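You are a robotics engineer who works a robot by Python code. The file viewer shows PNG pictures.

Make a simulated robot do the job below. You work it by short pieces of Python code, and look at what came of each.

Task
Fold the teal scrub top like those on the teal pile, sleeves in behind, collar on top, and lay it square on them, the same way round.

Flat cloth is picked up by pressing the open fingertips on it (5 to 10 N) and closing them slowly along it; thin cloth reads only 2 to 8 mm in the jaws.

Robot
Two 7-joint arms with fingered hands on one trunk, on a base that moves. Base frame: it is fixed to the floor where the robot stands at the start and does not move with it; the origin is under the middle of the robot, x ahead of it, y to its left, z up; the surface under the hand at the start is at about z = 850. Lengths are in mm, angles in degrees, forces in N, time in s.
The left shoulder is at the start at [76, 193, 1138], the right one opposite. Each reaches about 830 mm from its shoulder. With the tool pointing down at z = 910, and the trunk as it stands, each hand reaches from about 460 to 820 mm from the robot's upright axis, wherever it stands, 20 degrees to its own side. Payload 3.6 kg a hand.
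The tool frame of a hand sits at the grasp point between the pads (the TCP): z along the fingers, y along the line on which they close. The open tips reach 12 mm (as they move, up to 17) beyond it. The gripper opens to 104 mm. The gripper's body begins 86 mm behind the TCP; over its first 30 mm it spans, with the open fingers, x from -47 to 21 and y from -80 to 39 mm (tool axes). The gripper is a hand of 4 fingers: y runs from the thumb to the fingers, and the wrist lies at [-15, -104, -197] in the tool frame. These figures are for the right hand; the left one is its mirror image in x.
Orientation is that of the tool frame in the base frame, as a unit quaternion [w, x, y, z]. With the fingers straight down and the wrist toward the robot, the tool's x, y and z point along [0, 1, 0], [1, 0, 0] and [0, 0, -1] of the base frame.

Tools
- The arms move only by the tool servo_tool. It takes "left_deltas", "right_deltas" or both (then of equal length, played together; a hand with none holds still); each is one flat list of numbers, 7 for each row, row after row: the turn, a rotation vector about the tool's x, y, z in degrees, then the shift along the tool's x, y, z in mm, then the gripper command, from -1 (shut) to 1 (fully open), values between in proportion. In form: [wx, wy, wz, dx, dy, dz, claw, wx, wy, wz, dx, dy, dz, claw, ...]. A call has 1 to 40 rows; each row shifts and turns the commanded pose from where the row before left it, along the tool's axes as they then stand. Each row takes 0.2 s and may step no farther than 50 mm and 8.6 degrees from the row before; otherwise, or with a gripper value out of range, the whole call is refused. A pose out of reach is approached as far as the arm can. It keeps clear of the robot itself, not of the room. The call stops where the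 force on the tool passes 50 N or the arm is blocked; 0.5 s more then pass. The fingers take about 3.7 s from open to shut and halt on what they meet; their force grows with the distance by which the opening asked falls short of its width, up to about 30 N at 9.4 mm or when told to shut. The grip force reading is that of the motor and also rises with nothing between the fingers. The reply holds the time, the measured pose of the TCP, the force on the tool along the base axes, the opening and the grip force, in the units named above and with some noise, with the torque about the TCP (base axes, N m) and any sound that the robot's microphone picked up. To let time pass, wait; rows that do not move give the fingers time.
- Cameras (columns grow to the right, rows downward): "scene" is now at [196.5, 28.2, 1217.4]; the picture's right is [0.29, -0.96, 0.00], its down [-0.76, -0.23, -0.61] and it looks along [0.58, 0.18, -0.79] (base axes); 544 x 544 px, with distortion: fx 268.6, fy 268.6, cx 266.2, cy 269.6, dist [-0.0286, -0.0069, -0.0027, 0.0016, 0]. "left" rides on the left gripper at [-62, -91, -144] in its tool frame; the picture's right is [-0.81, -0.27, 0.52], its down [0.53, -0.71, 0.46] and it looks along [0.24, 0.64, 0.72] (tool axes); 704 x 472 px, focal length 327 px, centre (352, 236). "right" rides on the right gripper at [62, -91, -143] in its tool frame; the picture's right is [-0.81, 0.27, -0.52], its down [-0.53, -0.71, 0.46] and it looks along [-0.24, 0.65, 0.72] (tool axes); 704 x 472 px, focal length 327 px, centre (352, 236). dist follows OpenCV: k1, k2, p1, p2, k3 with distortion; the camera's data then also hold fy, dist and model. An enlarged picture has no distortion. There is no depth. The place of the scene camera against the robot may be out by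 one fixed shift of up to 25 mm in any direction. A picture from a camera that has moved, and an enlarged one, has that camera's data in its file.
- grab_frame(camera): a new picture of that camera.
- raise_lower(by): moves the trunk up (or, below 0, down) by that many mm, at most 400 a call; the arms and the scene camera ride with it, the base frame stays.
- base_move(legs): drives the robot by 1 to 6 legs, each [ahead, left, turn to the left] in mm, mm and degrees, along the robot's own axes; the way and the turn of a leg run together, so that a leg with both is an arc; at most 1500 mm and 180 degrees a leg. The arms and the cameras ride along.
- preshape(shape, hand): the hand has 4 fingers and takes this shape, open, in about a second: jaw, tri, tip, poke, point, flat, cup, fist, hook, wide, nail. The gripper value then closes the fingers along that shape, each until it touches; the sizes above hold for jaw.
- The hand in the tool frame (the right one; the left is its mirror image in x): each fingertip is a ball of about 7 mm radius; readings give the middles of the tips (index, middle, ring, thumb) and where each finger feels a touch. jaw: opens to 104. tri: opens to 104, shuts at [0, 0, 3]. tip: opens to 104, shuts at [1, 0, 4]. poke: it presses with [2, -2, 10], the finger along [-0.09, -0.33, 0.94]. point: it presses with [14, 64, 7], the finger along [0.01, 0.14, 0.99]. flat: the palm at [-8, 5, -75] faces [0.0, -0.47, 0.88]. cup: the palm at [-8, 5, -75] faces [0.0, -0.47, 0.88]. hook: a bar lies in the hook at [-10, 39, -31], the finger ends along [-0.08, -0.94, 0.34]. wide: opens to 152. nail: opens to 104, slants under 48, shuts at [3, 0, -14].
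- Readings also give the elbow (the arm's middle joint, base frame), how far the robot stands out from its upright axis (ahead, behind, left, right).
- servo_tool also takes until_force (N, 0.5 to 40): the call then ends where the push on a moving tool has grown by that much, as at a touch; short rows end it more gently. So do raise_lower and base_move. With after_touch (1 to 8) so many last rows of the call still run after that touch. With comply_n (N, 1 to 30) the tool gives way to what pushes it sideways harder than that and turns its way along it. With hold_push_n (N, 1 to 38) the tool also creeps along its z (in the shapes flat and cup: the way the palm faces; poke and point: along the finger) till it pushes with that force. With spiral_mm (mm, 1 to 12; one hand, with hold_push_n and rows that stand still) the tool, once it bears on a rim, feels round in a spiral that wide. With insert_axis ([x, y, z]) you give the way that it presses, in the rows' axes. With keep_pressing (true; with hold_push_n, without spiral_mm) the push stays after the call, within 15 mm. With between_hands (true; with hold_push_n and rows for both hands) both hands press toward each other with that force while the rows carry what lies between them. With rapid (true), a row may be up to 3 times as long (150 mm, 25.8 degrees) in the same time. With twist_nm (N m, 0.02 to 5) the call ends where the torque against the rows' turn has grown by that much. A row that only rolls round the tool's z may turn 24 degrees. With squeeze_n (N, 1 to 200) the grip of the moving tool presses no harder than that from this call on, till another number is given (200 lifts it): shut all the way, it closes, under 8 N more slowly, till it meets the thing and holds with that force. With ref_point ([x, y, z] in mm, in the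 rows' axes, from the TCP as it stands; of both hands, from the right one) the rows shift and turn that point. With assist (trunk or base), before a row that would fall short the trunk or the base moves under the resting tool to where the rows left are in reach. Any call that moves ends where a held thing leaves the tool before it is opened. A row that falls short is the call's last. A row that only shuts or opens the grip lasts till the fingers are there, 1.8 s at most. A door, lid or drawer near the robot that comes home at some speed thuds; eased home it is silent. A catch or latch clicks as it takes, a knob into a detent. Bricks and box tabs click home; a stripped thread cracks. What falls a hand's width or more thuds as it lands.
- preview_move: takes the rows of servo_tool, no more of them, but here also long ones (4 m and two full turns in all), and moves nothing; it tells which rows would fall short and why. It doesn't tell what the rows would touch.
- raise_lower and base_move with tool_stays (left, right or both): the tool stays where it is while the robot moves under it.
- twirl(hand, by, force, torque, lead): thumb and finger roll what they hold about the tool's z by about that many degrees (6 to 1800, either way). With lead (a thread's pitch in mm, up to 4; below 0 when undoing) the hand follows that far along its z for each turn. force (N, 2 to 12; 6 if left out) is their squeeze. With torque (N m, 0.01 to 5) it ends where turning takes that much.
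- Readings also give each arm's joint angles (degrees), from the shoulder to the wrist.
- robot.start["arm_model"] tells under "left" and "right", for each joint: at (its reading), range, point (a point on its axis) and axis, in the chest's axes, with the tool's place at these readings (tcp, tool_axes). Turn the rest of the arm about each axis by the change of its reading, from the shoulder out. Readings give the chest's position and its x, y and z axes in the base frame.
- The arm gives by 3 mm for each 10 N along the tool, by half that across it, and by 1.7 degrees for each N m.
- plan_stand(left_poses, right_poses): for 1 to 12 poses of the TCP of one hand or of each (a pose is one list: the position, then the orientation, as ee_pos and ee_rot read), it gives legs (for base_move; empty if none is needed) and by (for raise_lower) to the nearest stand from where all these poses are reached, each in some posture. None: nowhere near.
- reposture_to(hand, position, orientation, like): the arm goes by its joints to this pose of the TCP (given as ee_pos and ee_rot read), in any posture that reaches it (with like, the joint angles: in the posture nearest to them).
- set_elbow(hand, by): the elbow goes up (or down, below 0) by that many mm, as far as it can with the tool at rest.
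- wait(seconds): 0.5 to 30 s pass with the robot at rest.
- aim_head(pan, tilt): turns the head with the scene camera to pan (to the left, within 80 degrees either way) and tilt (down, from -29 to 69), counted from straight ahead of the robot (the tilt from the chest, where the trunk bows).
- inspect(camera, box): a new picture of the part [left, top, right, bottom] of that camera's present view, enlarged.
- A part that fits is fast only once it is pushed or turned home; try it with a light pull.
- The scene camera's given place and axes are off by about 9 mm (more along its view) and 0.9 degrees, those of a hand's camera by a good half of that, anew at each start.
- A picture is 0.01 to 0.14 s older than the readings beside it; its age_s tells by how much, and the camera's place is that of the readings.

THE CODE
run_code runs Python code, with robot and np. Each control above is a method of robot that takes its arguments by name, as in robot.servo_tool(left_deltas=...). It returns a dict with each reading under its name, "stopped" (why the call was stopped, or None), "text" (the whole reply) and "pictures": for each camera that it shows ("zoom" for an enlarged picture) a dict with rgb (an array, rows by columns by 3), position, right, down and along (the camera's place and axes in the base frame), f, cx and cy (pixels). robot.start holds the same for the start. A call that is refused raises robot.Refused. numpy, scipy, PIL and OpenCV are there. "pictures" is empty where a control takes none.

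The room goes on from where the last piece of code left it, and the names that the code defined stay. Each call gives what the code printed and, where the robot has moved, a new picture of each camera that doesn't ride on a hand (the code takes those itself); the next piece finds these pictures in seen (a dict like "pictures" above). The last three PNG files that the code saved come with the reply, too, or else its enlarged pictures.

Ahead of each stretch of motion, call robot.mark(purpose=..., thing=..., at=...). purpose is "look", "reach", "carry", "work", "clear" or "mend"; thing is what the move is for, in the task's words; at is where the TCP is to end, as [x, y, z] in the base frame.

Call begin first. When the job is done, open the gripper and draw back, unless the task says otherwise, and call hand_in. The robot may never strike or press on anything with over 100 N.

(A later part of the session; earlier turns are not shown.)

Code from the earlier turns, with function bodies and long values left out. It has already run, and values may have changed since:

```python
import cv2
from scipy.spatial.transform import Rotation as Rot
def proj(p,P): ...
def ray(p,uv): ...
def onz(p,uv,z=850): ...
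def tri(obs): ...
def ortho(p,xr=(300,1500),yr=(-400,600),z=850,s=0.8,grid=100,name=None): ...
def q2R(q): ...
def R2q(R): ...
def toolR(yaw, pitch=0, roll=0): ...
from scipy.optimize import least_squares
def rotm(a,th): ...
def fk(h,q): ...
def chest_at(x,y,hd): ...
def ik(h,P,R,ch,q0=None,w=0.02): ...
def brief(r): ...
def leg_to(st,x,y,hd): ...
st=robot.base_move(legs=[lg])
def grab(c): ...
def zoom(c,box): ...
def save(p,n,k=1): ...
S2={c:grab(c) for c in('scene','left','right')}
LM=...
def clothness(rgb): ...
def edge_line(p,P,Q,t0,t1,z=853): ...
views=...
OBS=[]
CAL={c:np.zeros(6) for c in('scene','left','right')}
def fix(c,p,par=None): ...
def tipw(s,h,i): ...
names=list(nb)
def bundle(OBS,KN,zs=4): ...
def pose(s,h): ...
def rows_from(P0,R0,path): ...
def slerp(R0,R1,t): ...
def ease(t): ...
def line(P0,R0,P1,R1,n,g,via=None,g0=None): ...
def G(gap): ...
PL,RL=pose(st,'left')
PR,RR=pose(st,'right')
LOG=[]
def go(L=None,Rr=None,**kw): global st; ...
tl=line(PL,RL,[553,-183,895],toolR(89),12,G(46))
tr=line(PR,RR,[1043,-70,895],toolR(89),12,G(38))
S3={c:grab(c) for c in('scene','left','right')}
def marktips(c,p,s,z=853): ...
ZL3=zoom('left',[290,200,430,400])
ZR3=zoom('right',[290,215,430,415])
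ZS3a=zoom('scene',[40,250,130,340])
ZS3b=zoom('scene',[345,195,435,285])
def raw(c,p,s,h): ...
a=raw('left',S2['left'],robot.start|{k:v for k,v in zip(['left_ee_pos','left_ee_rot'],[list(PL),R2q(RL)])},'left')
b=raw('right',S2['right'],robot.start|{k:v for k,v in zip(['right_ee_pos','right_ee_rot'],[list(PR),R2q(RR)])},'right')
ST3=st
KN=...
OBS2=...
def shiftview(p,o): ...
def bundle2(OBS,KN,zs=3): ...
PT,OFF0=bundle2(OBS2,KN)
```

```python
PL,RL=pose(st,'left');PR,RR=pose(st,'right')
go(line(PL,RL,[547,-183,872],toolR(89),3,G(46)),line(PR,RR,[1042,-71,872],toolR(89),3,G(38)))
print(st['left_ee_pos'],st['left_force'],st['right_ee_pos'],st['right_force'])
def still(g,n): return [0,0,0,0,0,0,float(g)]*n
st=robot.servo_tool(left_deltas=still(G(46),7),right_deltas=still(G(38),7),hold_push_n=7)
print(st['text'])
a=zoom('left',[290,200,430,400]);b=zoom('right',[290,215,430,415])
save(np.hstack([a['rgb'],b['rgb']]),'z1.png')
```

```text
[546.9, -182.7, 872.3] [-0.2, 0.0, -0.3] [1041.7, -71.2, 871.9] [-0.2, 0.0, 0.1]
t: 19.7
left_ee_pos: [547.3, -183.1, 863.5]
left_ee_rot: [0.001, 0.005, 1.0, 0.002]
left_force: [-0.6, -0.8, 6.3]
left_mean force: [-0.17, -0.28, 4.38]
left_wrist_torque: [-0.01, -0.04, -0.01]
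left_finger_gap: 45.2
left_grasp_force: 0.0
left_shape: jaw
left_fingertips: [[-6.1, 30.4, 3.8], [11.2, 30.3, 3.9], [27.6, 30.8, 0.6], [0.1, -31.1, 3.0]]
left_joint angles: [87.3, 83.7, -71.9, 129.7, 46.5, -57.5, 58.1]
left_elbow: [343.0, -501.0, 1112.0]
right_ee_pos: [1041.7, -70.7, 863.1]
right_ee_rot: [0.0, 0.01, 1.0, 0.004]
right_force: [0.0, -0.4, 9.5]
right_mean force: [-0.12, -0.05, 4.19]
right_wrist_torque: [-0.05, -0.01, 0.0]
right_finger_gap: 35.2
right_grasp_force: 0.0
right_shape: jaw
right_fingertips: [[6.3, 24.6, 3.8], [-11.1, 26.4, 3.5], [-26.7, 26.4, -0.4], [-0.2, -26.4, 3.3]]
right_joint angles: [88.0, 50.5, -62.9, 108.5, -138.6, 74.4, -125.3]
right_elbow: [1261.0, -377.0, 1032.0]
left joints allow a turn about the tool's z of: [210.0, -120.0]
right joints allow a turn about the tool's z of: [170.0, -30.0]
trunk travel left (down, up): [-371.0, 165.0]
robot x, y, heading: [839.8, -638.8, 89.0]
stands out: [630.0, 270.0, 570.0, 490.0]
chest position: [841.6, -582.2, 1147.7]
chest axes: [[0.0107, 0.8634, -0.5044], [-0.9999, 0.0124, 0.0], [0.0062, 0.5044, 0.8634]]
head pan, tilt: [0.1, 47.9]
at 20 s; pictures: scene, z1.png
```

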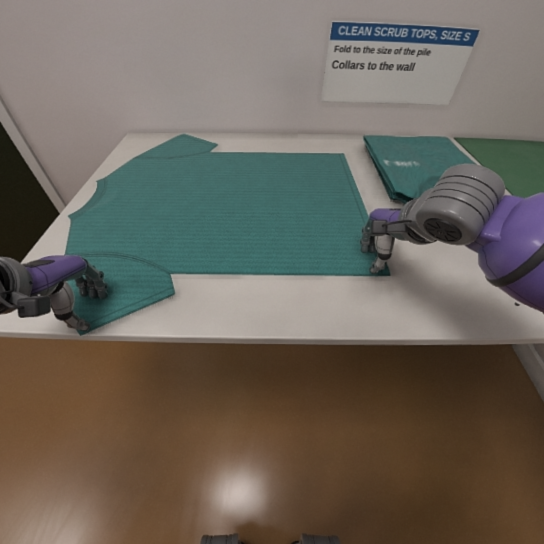

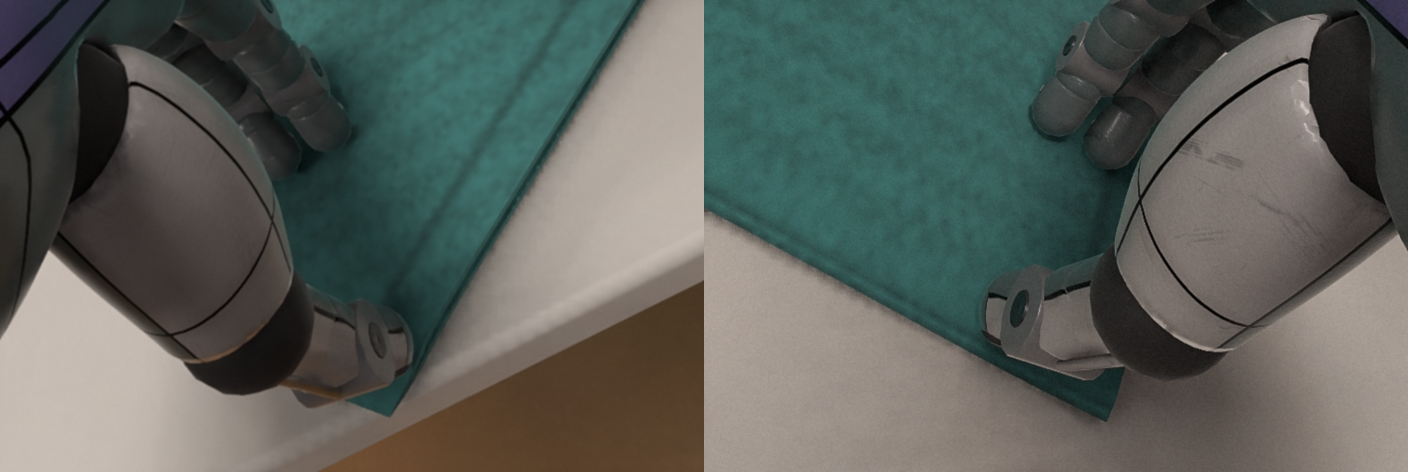

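```python
def closing(gap,n,shift,extra=3):
    out=[]
    for i in range(1,n+1): out+=[0,0,0,0,shift/n,0,float(G(gap*(1-i/n)))]
    return out+still(-1,extra)
st=robot.servo_tool(left_deltas=closing(45,9,20),right_deltas=closing(36,9,16),hold_push_n=7)
print(st['text'])
a=zoom('left',[270,190,450,400]);b=zoom('right',[260,200,440,410])
save(np.hstack([a['rgb'],b['rgb']]),'z1.png')
a=zoom('scene',[40,250,140,350]);b=zoom('scene',[330,195,430,295])
save(np.hstack([a['rgb'],b['rgb']]),'z2.png')
```

```text
t: 22.9
left_ee_pos: [547.7, -163.4, 862.6]
left_ee_rot: [0.001, 0.005, 1.0, 0.004]
left_force: [-0.6, -1.2, 8.1]
left_mean force: [-0.87, -1.04, 7.69]
left_wrist_torque: [0.11, -0.08, -0.02]
left_finger_gap: 4.0
left_grasp_force: 30.0
left_shape: jaw
left_fingertips: [[-7.3, 9.9, 4.0], [12.6, 7.7, 2.7], [27.6, 4.3, 0.5], [0.4, -2.3, 0.1]]
left_joint angles: [87.9, 80.6, -71.1, 125.8, 47.6, -57.9, 56.1]
left_elbow: [347.0, -486.0, 1103.0]
right_ee_pos: [1041.0, -54.9, 862.9]
right_ee_rot: [-0.003, 0.01, 1.0, 0.004]
right_force: [-1.6, -0.7, 8.0]
right_mean force: [0.39, -0.73, 7.98]
right_wrist_torque: [0.09, 0.08, 0.03]
right_finger_gap: 4.0
right_grasp_force: 30.1
right_shape: jaw
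right_fingertips: [[8.0, 10.1, 3.7], [-12.4, 7.7, 2.2], [-27.0, 4.8, 0.2], [0.5, 0.0, -1.0]]
right_joint angles: [89.0, 48.6, -62.9, 104.4, -138.0, 73.2, -127.2]
right_elbow: [1254.0, -369.0, 1032.0]
left joints allow a turn about the tool's z of: [210.0, -120.0]
right joints allow a turn about the tool's z of: [150.0, -30.0]
trunk travel left (down, up): [-371.0, 165.0]
robot x, y, heading: [839.8, -638.8, 89.0]
stands out: [640.0, 270.0, 560.0, 480.0]
chest position: [841.6, -582.3, 1147.7]
chest axes: [[0.0106, 0.8634, -0.5043], [-0.9999, 0.0122, 0.0], [0.0061, 0.5043, 0.8635]]
head pan, tilt: [0.1, 47.9]
at 24 s; pictures: scene, z1.png, z2.png
```

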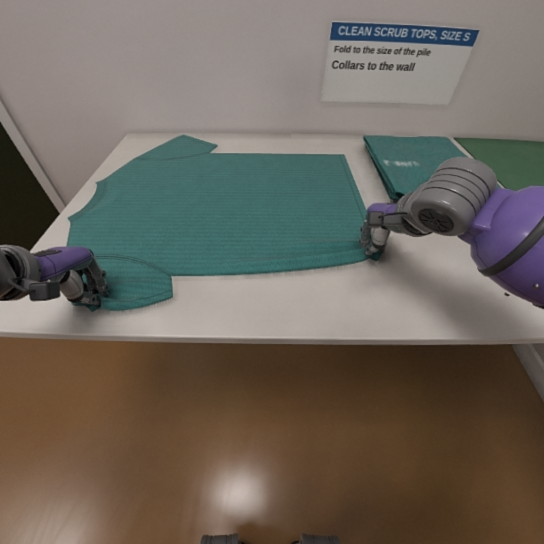

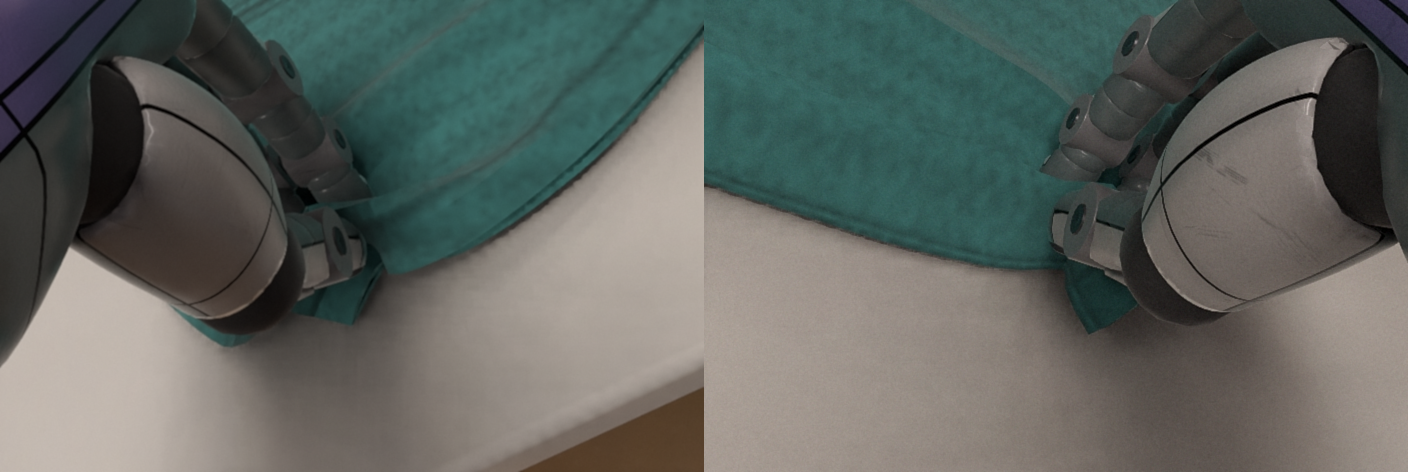

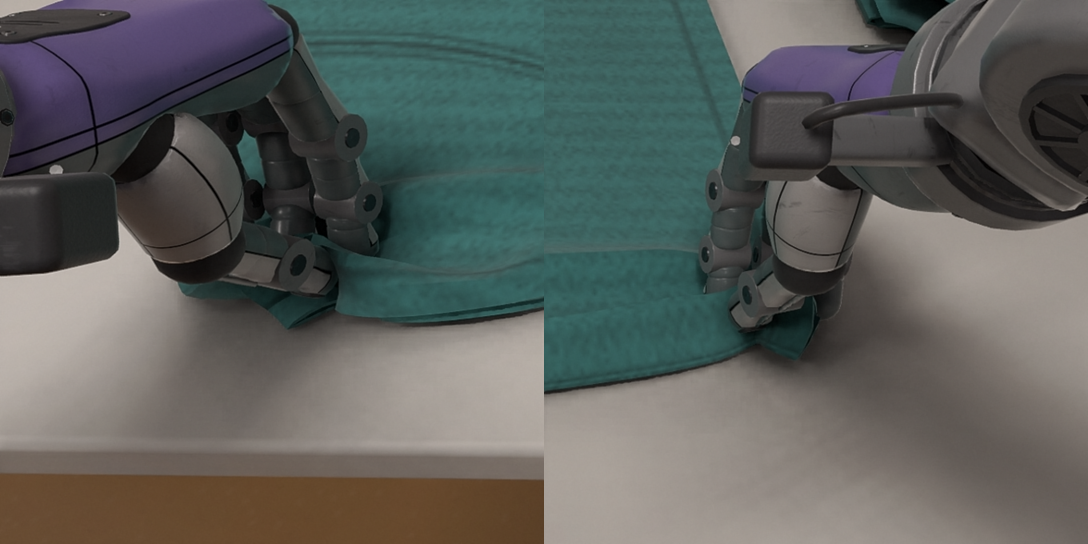

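```python
robot.mark(purpose='work',thing='fold the near side and sleeve of the teal scrub top in',at=[555,165,872])
def arc(P0,P1,h,R0,R1,a0,a1,n,g=-1):
    P0=np.array(P0,float);P1=np.array(P1,float);out=[]
    for i in range(1,n+1):
        a=np.radians(a0+(a1-a0)*ease(i/n));u=(1-np.cos(a))/2
        u=0.75*u+0.25*a/np.pi
        out.append((P0+(P1-P0)*u+[0,0,h*np.sin(a)],slerp(R0,R1,u),g))
    return out
L0,RL=pose(st,'left');R0_,RR=pose(st,'right')
L1=np.array([555,165,874.]);R1=np.array([1043,38,874.])
tl=arc(L0,L1,130,RL,toolR(89),0,75,9);tr=arc(R0_,R1,36,RR,toolR(89),0,88,9)
print(np.round([t[0] for t in tl]),np.round([t[0] for t in tr]))
go(tl,tr);brief(st)
save(np.hstack([grab('left')['rgb'],grab('right')['rgb']]),'h.png')
save(zoom('scene',[30,60,430,360]),'z1.png',2)
```

```text
[[ 548. -160.  875.]
 [ 548. -154.  892.]
 [ 548. -144.  912.]
 [ 548. -130.  933.]
 [ 549. -111.  953.]
 [ 549.  -91.  969.]
 [ 550.  -70.  981.]
 [ 550.  -52.  988.]
 [ 550.  -38.  993.]] [[1041.  -54.  867.]
 [1041.  -52.  873.]
 [1041.  -48.  880.]
 [1041.  -43.  886.]
 [1041.  -36.  893.]
 [1042.  -28.  898.]
 [1042.  -21.  901.]
 [1042.  -15.  903.]
 [1042.  -10.  904.]]
stopped : None
t : 25.9
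left_ee_pos : [550.8, -36.8, 988.0]
left_ee_rot : [0.0, 0.005, 1.0, -0.001]
left_force : [-0.1, 0.1, -0.6]
left_finger_gap : 0.8
left_grasp_force : 30.1
left_fingertips : [[-7.3, 9.9, 4.0], [10.8, 6.5, 2.6], [26.2, 2.2, 1.0], [-0.1, -3.3, 1.1]]
left_joint angles : [106.8, 60.1, -63.1, 97.9, 64.1, -75.5, 35.4]
right_ee_pos : [1042.5, -9.7, 899.4]
right_ee_rot : [0.0, 0.006, 1.0, -0.001]
right_force : [-0.3, 0.2, -0.3]
right_finger_gap : 2.4
right_grasp_force : 29.9
right_fingertips : [[7.0, 10.9, 3.8], [-10.8, 8.5, 3.5], [-26.9, 4.5, -0.2], [1.4, 0.0, 0.1]]
right_joint angles : [95.9, 43.1, -61.9, 93.4, -133.0, 74.6, -134.9]
robot x, y, heading : [839.8, -638.8, 89.0]
chest position : [841.7, -580.8, 1147.9]
trunk travel left (down, up) : [-371.0, 165.0]
* left joints allow a turn about the tool's z of : [100.0, -140.0]
* right joints allow a turn about the tool's z of : [110.0, -30.0]
at 27 s; pictures: scene, h.png, z1.png
```

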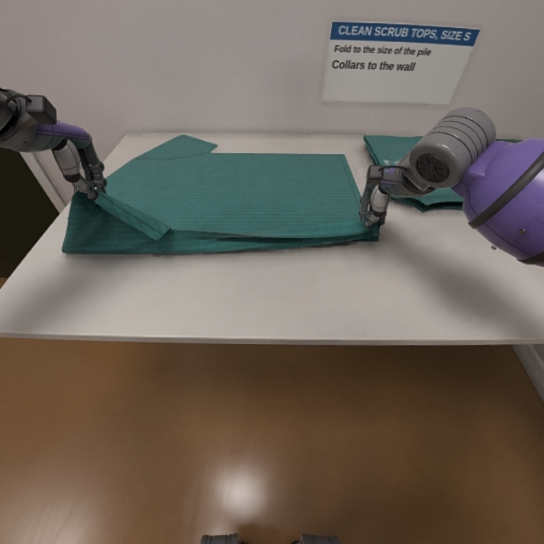

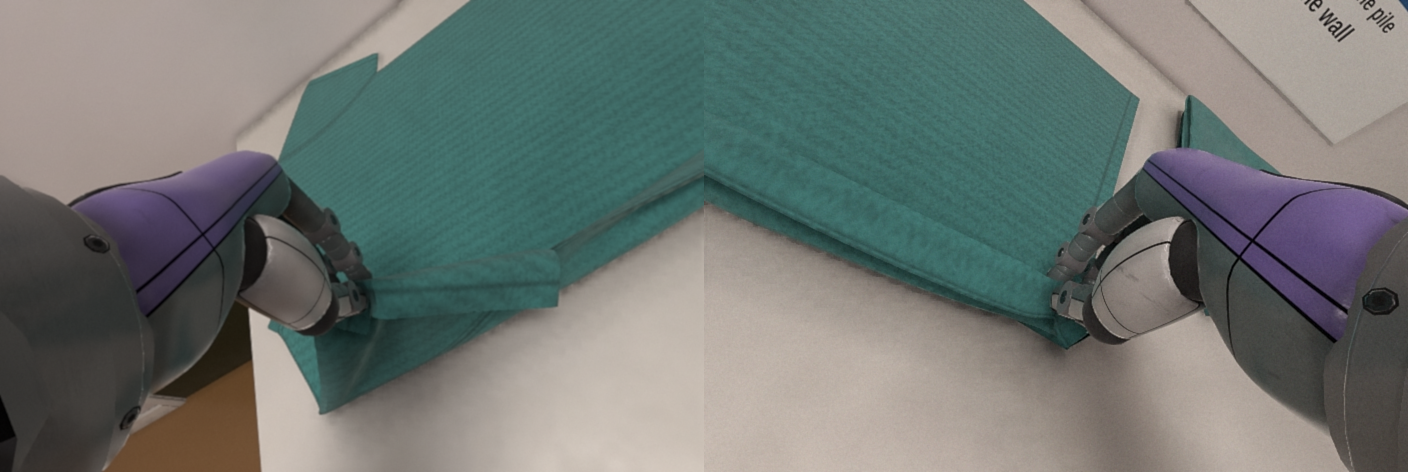

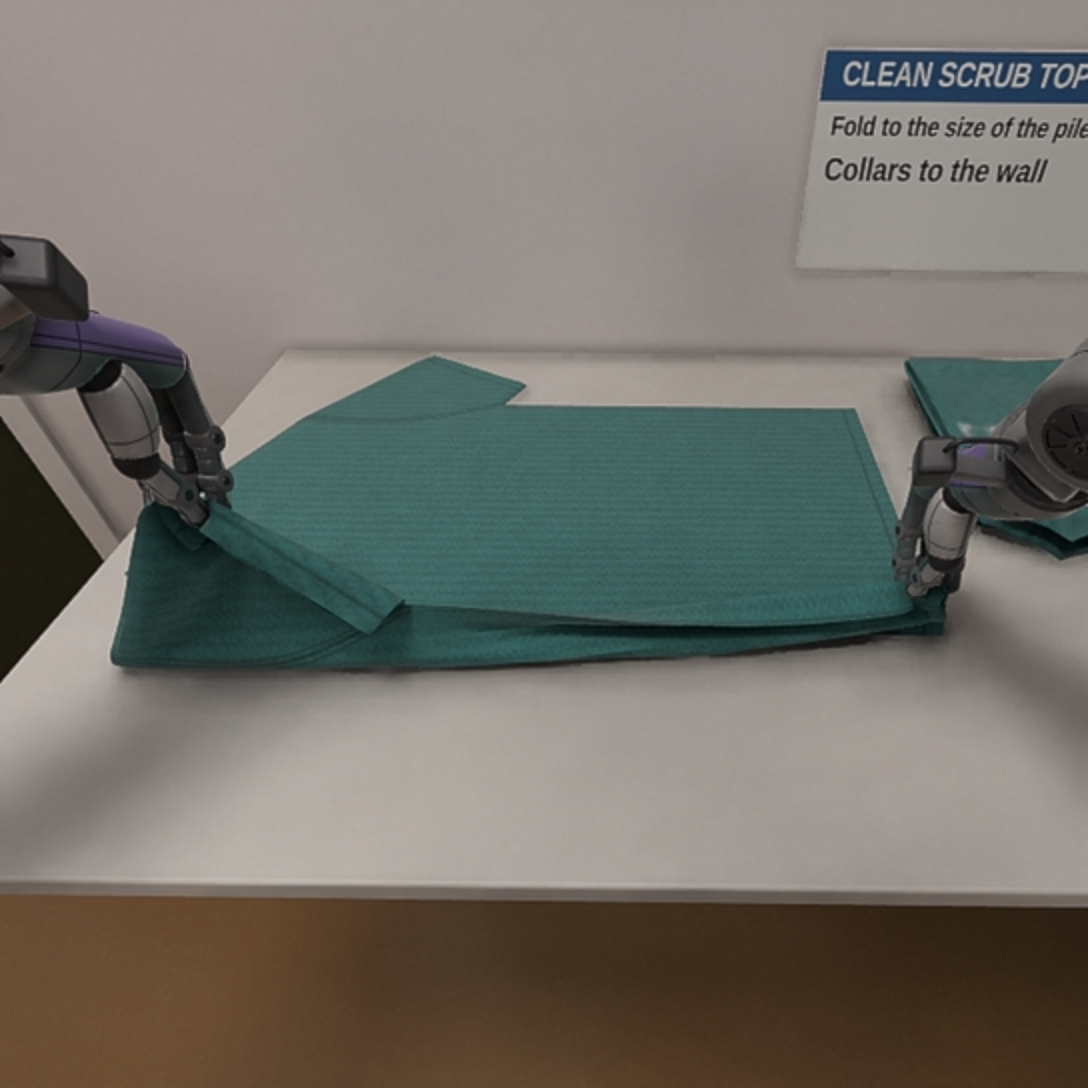

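```python
st=robot.base_move(legs=[[118,0,0]],tool_stays='right');brief(st)
save(zoom('scene',[20,90,470,430]),'z1.png',2)
```

```text
stopped : None
t : 30.0
left_ee_pos : [552.2, 80.0, 987.4]
left_ee_rot : [0.001, 0.01, 1.0, 0.0]
left_force : [0.1, 0.0, -0.4]
left_finger_gap : 0.8
left_grasp_force : 30.2
left_fingertips : [[-7.3, 9.9, 4.0], [10.8, 6.5, 2.6], [26.2, 2.2, 1.0], [-0.1, -3.3, 1.1]]
left_joint angles : [106.7, 60.3, -63.0, 97.9, 64.3, -75.1, 34.9]
right_ee_pos : [1042.6, -11.1, 898.7]
right_ee_rot : [0.0, 0.007, 1.0, -0.003]
right_force : [-0.2, 0.2, -0.2]
right_finger_gap : 2.4
right_grasp_force : 29.6
right_fingertips : [[7.0, 10.9, 3.8], [-10.8, 8.5, 3.5], [-26.9, 4.5, -0.2], [1.4, 0.0, 0.1]]
right_joint angles : [88.9, 57.4, -60.8, 123.1, -134.4, 81.6, -120.2]
robot x, y, heading : [841.9, -525.2, 89.3]
chest position : [843.0, -464.0, 1147.9]
trunk travel left (down, up) : [-371.0, 165.0]
at 31 s; pictures: scene, z1.png
```

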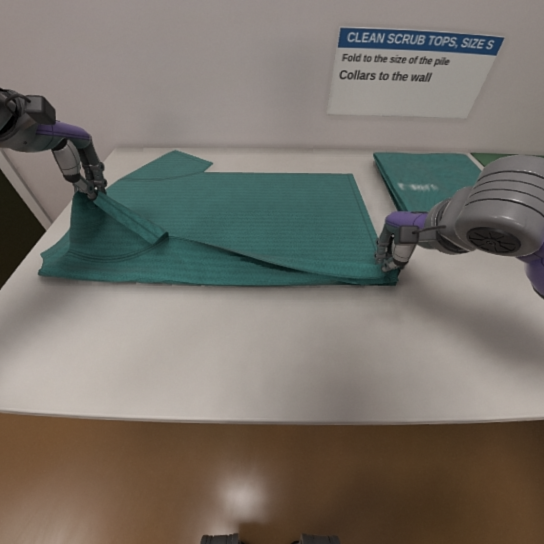

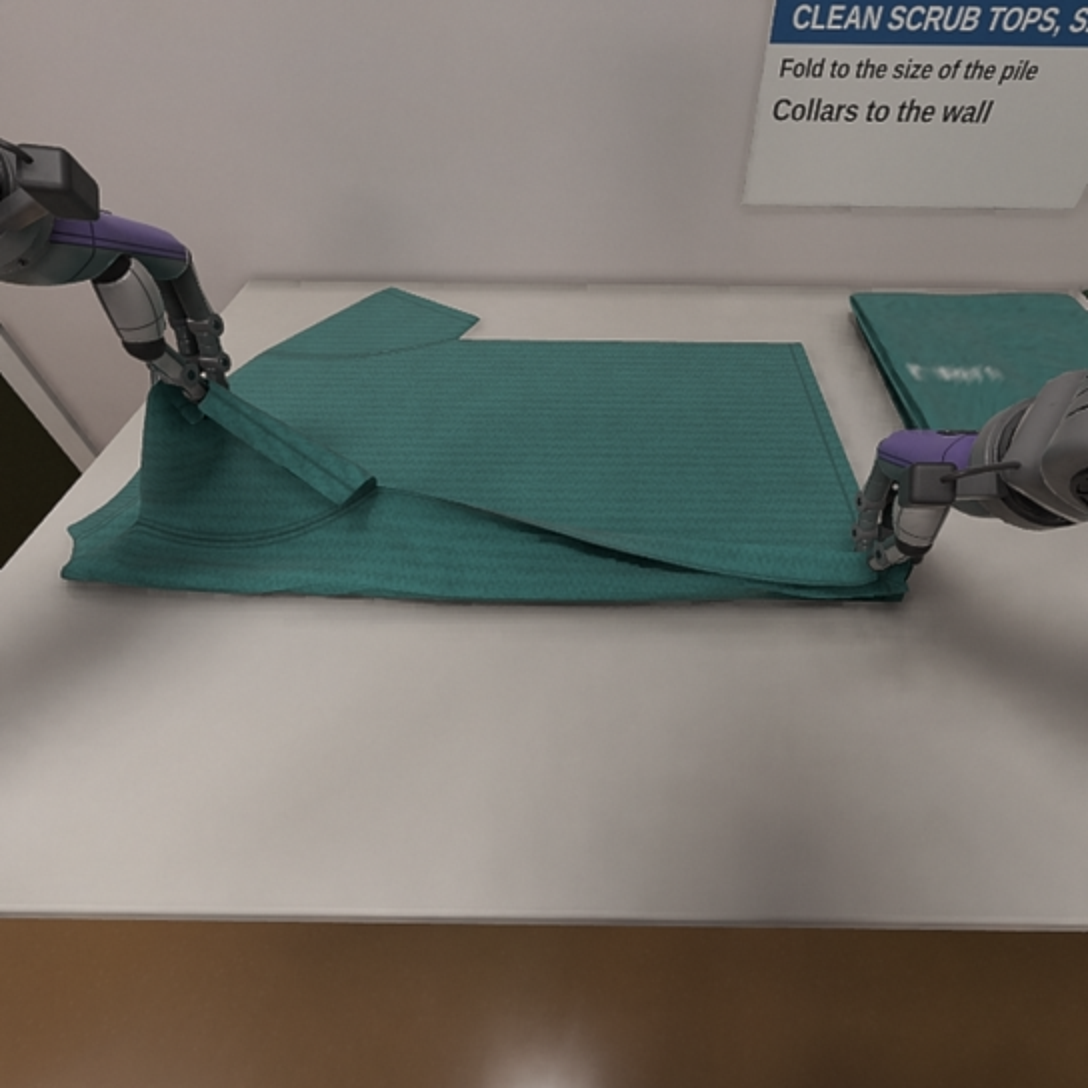

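```python
def top(p,c='scene',xr=(340,1480),yr=(-260,560),z=855,s=1.0,grid=50,lines=()):
    im=ortho(fix(c,p),xr=xr,yr=yr,z=z,s=s,grid=0)
    im=np.ascontiguousarray(np.rot90(im,-1))  # x to the right, y up
    ov=im.copy();H,W=im.shape[:2]
    px=lambda x,y:(int(round((x-xr[0])*s)),int(round((yr[1]-y)*s)))
    for x in range(int(np.ceil(xr[0]/grid)*grid),int(xr[1])+1,grid):
        cv2.line(ov,px(x,yr[0]),px(x,yr[1]),(255,255,0),1)
    for y in range(int(np.ceil(yr[0]/grid)*grid),int(yr[1])+1,grid):
        cv2.line(ov,px(xr[0],y),px(xr[1],y),(255,255,0),1)
    im=cv2.addWeighted(im,0.85,ov,0.15,0)
    for x in range(int(np.ceil(xr[0]/grid)*grid),int(xr[1])+1,grid): cv2.putText(im,str(x),(px(x,0)[0]+1,12),0,0.38,(255,0,0),1)
    for y in range(int(np.ceil(yr[0]/grid)*grid),int(yr[1])+1,grid): cv2.putText(im,str(y),(1,px(0,y)[1]-2),0,0.38,(255,0,0),1)
    for a,b in lines: cv2.line(im,px(*a),px(*b),(255,80,255),1)
    return im
cy=lambda x:149.5-(x-660.7)*0.0236
GUIDE=[((380,cy(380)+d),(1090,cy(1090)+d)) for d in(-136,0,136)]
save(top(zoom('scene',[20,90,470,430]),xr=(340,1140),yr=(-100,560),s=1.6,lines=GUIDE),'o1.png')
```

```text
at 31 s; pictures: o1.png
```

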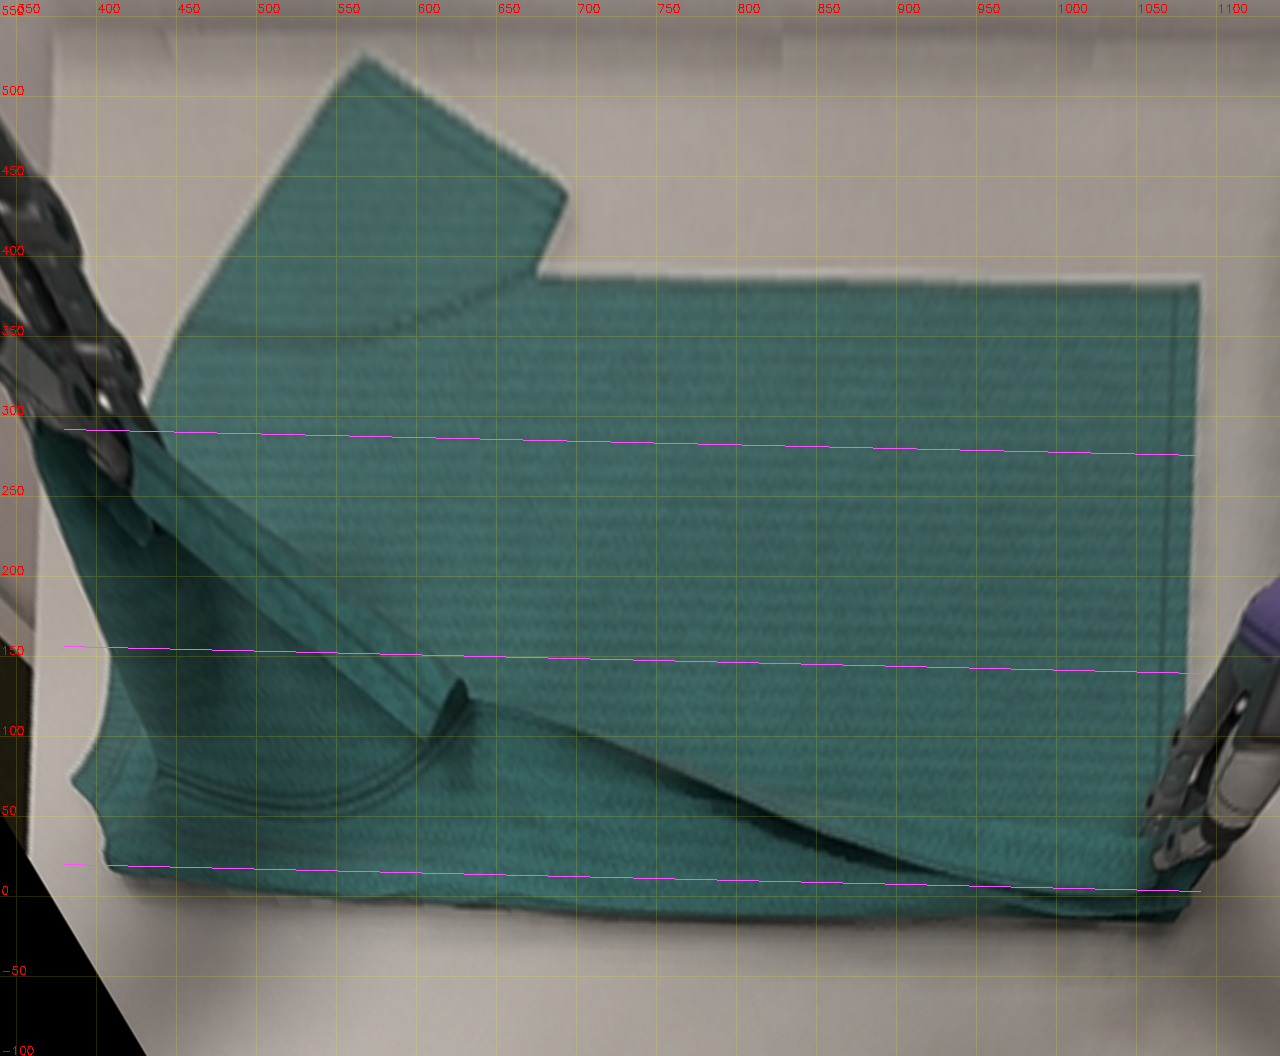

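```python
PL,RL=pose(st,'left');PR,RR=pose(st,'right')
tl=line(PL,RL,[553,155,877],toolR(89,-22),8,-1,via=[553,142,945]);tr=line(PR,RR,[1043,36,877],toolR(89,-22),8,-1,via=[1043,22,899])
print(robot.preview_move(left_deltas=rows_from(PL,RL,tl),right_deltas=rows_from(PR,RR,tr))['text'])
go(tl,tr);brief(st)
zz=zoom('scene',[20,90,470,430]);save(zz,'z1.png',2)
save(top(zz,xr=(340,1140),yr=(-100,560),s=1.6,lines=GUIDE),'o1.png')
save(np.hstack([grab('left')['rgb'],grab('right')['rgb']]),'h.png')
```

```text
every row is in reach
left fingertips at the last pose, as now bent (base frame): [[561.0, 161.0, 870.0], [542.0, 160.0, 872.0], [526.0, 157.0, 875.0], [553.0, 151.0, 878.0]]
right fingertips at the last pose, as now bent (base frame): [[1036.0, 45.0, 869.0], [1054.0, 42.0, 871.0], [1070.0, 39.0, 876.0], [1042.0, 36.0, 877.0]]
stopped : None
t : 32.7
left_ee_pos : [553.0, 154.8, 876.9]
left_ee_rot : [0.0, 0.006, 0.982, -0.191]
left_force : [-0.3, -0.3, -0.1]
left_finger_gap : 0.8
left_grasp_force : 30.1
left_fingertips : [[-7.6, 8.0, 4.0], [10.8, 6.5, 2.6], [26.2, 2.2, 1.0], [-0.1, -3.3, 1.1]]
left_joint angles : [109.6, 27.9, -67.0, 36.0, 68.5, -77.7, 5.9]
right_ee_pos : [1042.9, 36.0, 877.6]
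right_ee_rot : [-0.004, 0.006, 0.982, -0.188]
right_force : [-0.3, 0.2, -0.2]
right_finger_gap : 2.4
right_grasp_force : 30.6
right_fingertips : [[7.0, 11.7, 5.1], [-10.8, 8.5, 3.5], [-26.9, 4.5, -0.2], [1.4, 0.0, 0.1]]
right_joint angles : [97.2, 42.1, -62.6, 90.8, -117.3, 89.7, -138.0]
robot x, y, heading : [841.9, -525.1, 89.3]
chest position : [843.1, -464.2, 1147.9]
trunk travel left (down, up) : [-371.0, 165.0]
* left joints allow a turn about the tool's z of : [10.0, -50.0]
* right joints allow a turn about the tool's z of : [110.0, -30.0]
at 33 s; pictures: scene, z1.png, o1.png, h.png
```

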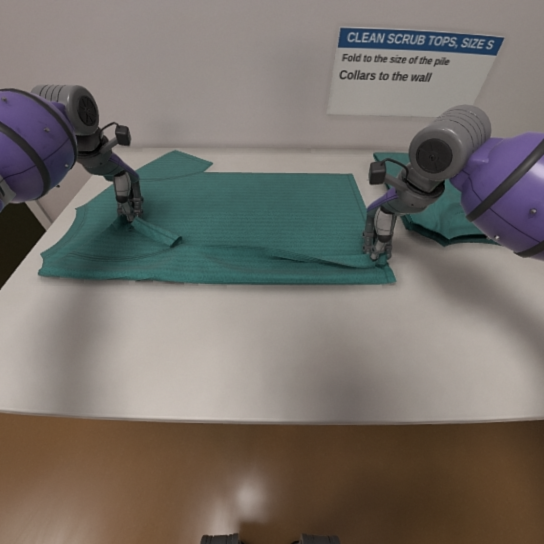

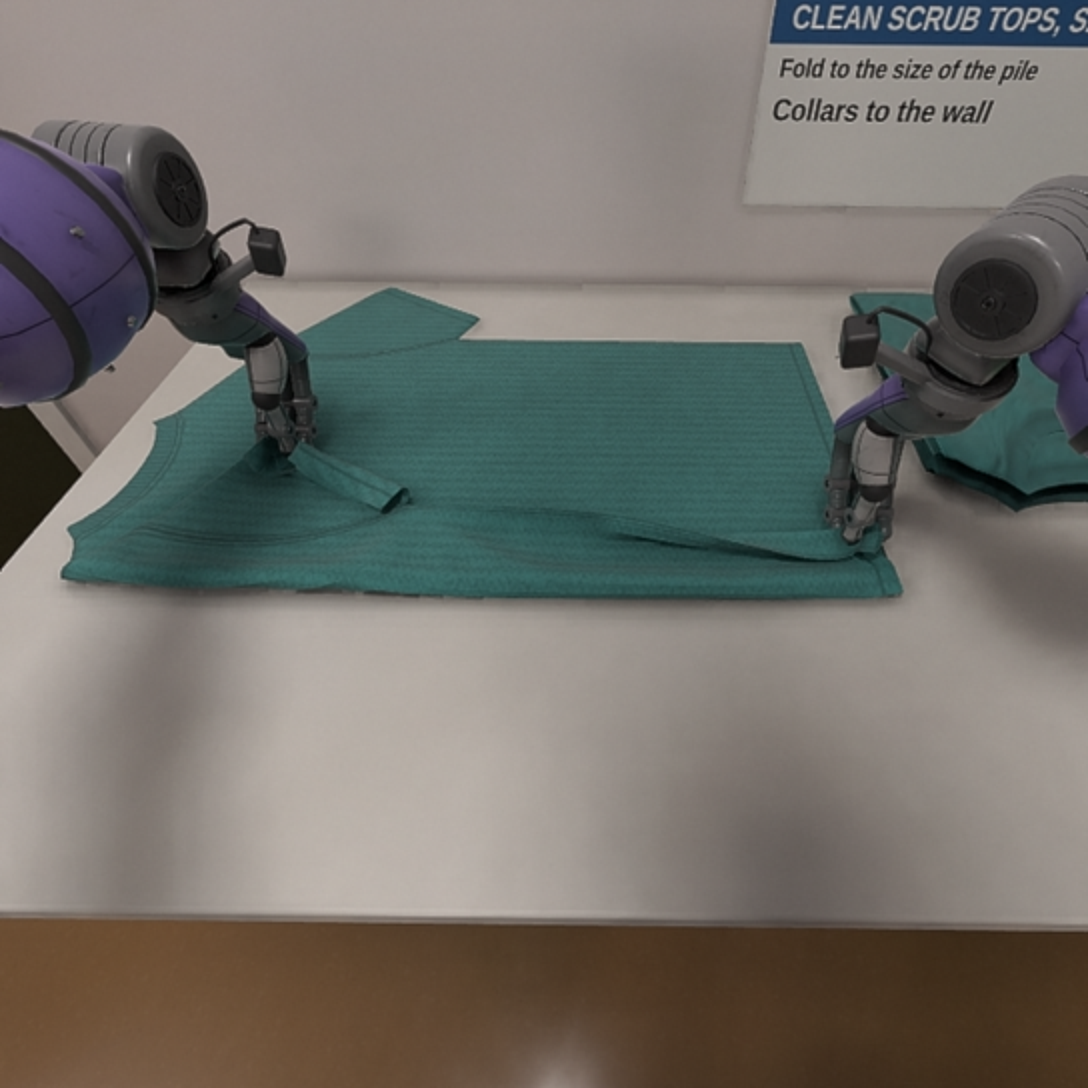

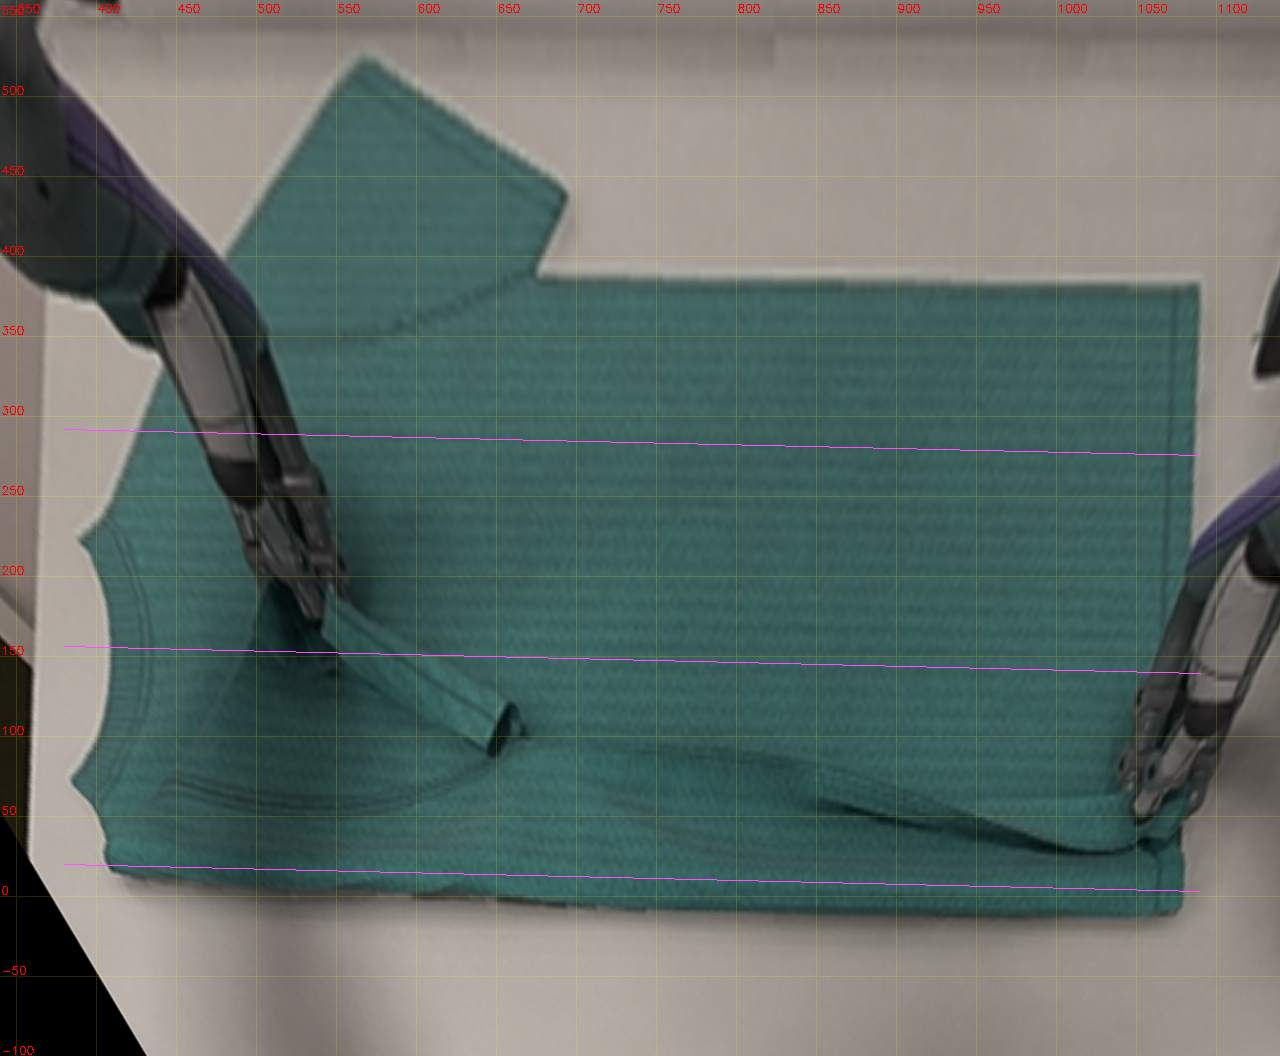

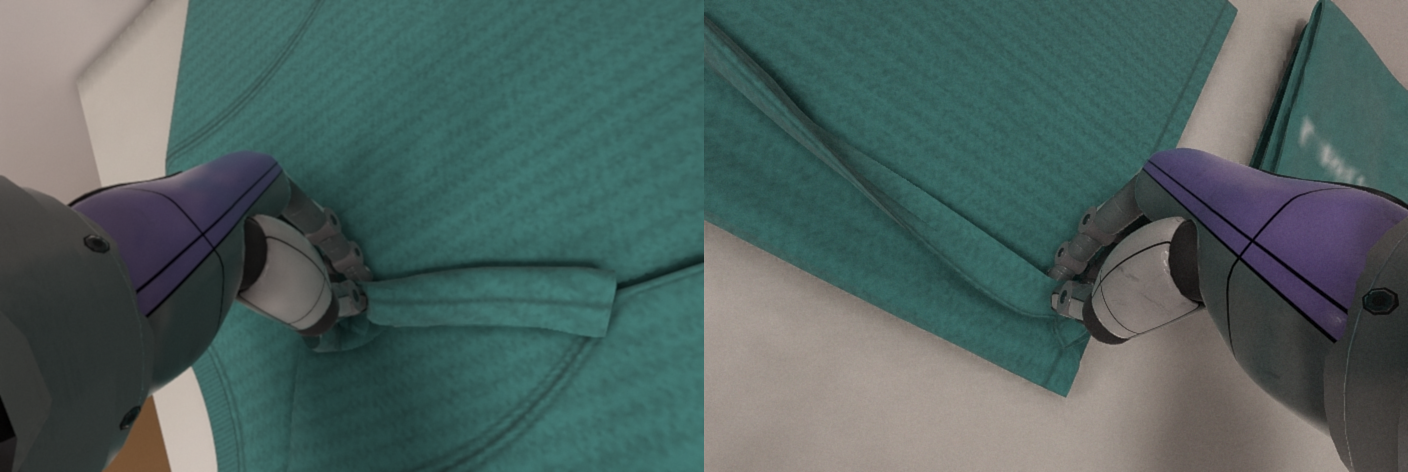

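```python
PL,RL=pose(st,'left');PR,RR=pose(st,'right')
tl=line(PL,RL,[555,168,876],toolR(89,-16),4,-1);tr=line(PR,RR,[1044,63,876],toolR(89,-22),4,-1)
go(tl,tr);print(st['stopped'],st['left_ee_pos'],st['right_ee_pos'],st['left_force'],st['right_force'])
zz=zoom('scene',[20,90,470,430])
save(top(zz,xr=(340,1140),yr=(-100,560),s=1.6,lines=GUIDE),'o1.png')
a=zoom('scene',[95,175,195,275]);b=zoom('scene',[320,185,420,285])
save(np.hstack([a['rgb'],b['rgb']]),'z2.png')
```

```text
None [555.3, 168.0, 876.1] [1044.6, 62.4, 875.1] [-0.1, -0.5, -0.3] [-0.5, 0.6, -0.2]
at 34 s; pictures: scene, o1.png, z2.png
```

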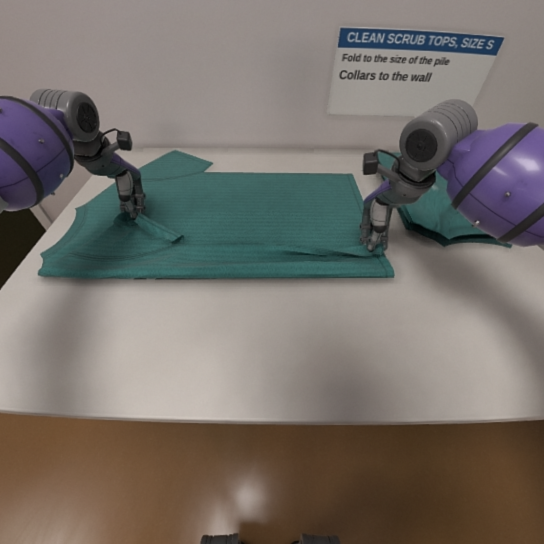

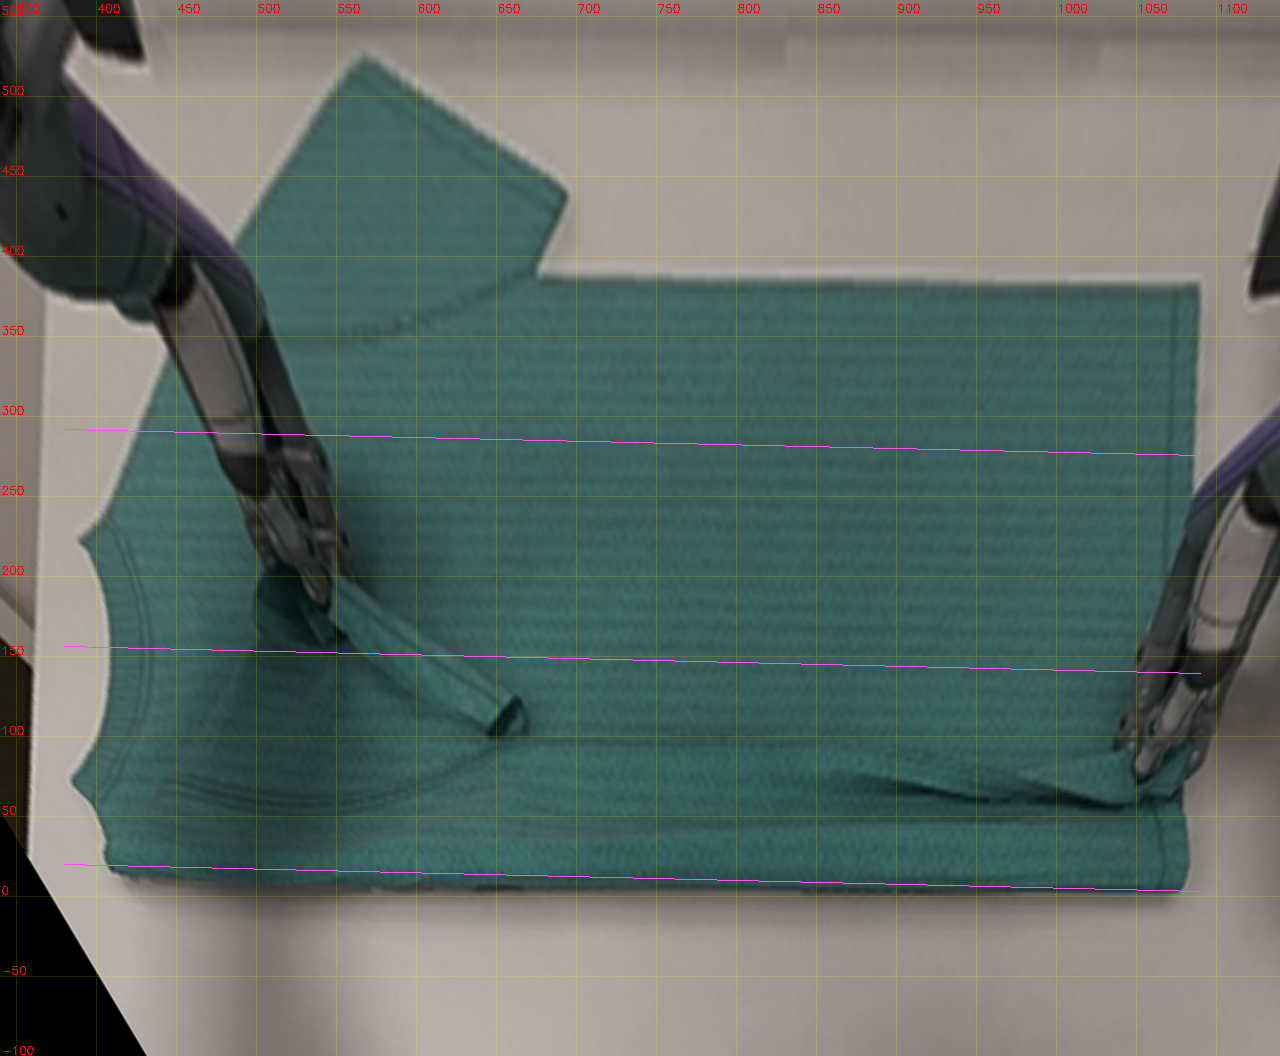

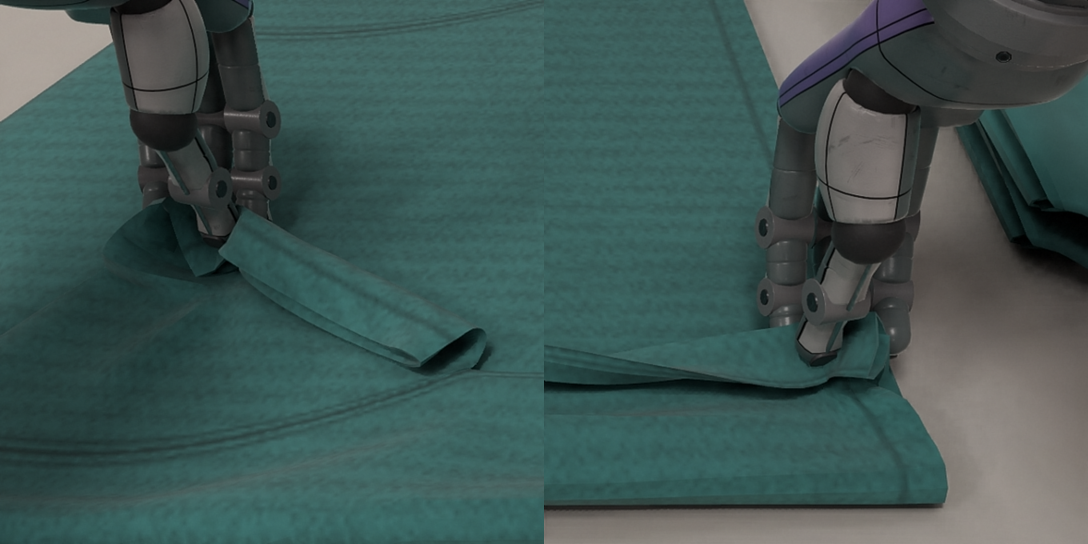

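```python
robot.mark(purpose='clear',thing='near flap of the teal scrub top',at=[560,235,915])
PL,RL=pose(st,'left');PR,RR=pose(st,'right')
def release(P,R,yaw,dirv,gap=46,sweep=32,z=877,up=35,pitch=6):
    d=np.r_[dirv,0.];P1=P+d*gap/2;P1[2]=z
    out=[(P+(P1-P)*i/8,slerp(R,toolR(yaw,0),i/8),G(gap*min(1,(i+0.5)/8))) for i in range(1,9)]
    P2=P1+d*(sweep+12)+[0,0,up]
    out+=line(P1,toolR(yaw,0),P2,toolR(yaw,pitch),6,G(gap),via=P1+d*(sweep+8))
    return out
tl=release(PL,RL,89,[0.1,1],pitch=12);tr=release(PR,RR,89,[0,1],gap=40,pitch=8)
print(robot.preview_move(left_deltas=rows_from(PL,RL,tl),right_deltas=rows_from(PR,RR,tr))['text'])
go(tl,tr);brief(st)
zz=zoom('scene',[20,90,470,430]);save(zz,'z1.png',2)
save(top(zz,xr=(340,1140),yr=(-100,560),s=1.6,lines=GUIDE),'o1.png')
save(np.hstack([grab('left')['rgb'],grab('right')['rgb']]),'h.png')
```

```text
every row is in reach
left fingertips at the last pose, as now bent (base frame): [[570.0, 243.0, 909.0], [551.0, 243.0, 910.0], [534.0, 238.0, 911.0], [561.0, 231.0, 910.0]]
right fingertips at the last pose, as now bent (base frame): [[1037.0, 138.0, 909.0], [1055.0, 135.0, 910.0], [1071.0, 130.0, 913.0], [1043.0, 127.0, 912.0]]
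stopped : None
t : 37.3
left_ee_pos : [561.1, 235.3, 911.9]
left_ee_rot : [0.0, 0.01, 0.994, 0.105]
left_force : [-0.5, 0.2, -0.6]
left_finger_gap : 44.0
left_grasp_force : 0.0
left_fingertips : [[-5.7, 29.7, 4.6], [11.5, 30.2, 3.8], [27.1, 31.0, 1.0], [1.5, -30.9, 2.7]]
left_joint angles : [102.4, 38.4, -65.0, 59.4, 53.8, -47.8, 22.9]
right_ee_pos : [1043.7, 126.6, 912.0]
right_ee_rot : [0.003, 0.008, 0.997, 0.071]
right_force : [0.2, -0.6, 0.0]
right_finger_gap : 40.0
right_grasp_force : 0.1
right_fingertips : [[5.8, 26.8, 3.8], [-10.8, 26.5, 4.2], [-27.0, 27.3, -0.3], [0.1, -28.1, 3.0]]
right_joint angles : [95.2, 43.9, -62.6, 95.3, -140.1, 69.3, -131.3]
robot x, y, heading : [841.9, -525.1, 89.3]
chest position : [843.2, -464.3, 1148.8]
trunk travel left (down, up) : [-371.0, 165.0]
* left joints allow a turn about the tool's z of : [40.0, -70.0]
* right joints allow a turn about the tool's z of : [120.0, -30.0]
at 37 s; pictures: scene, z1.png, o1.png, h.png
```

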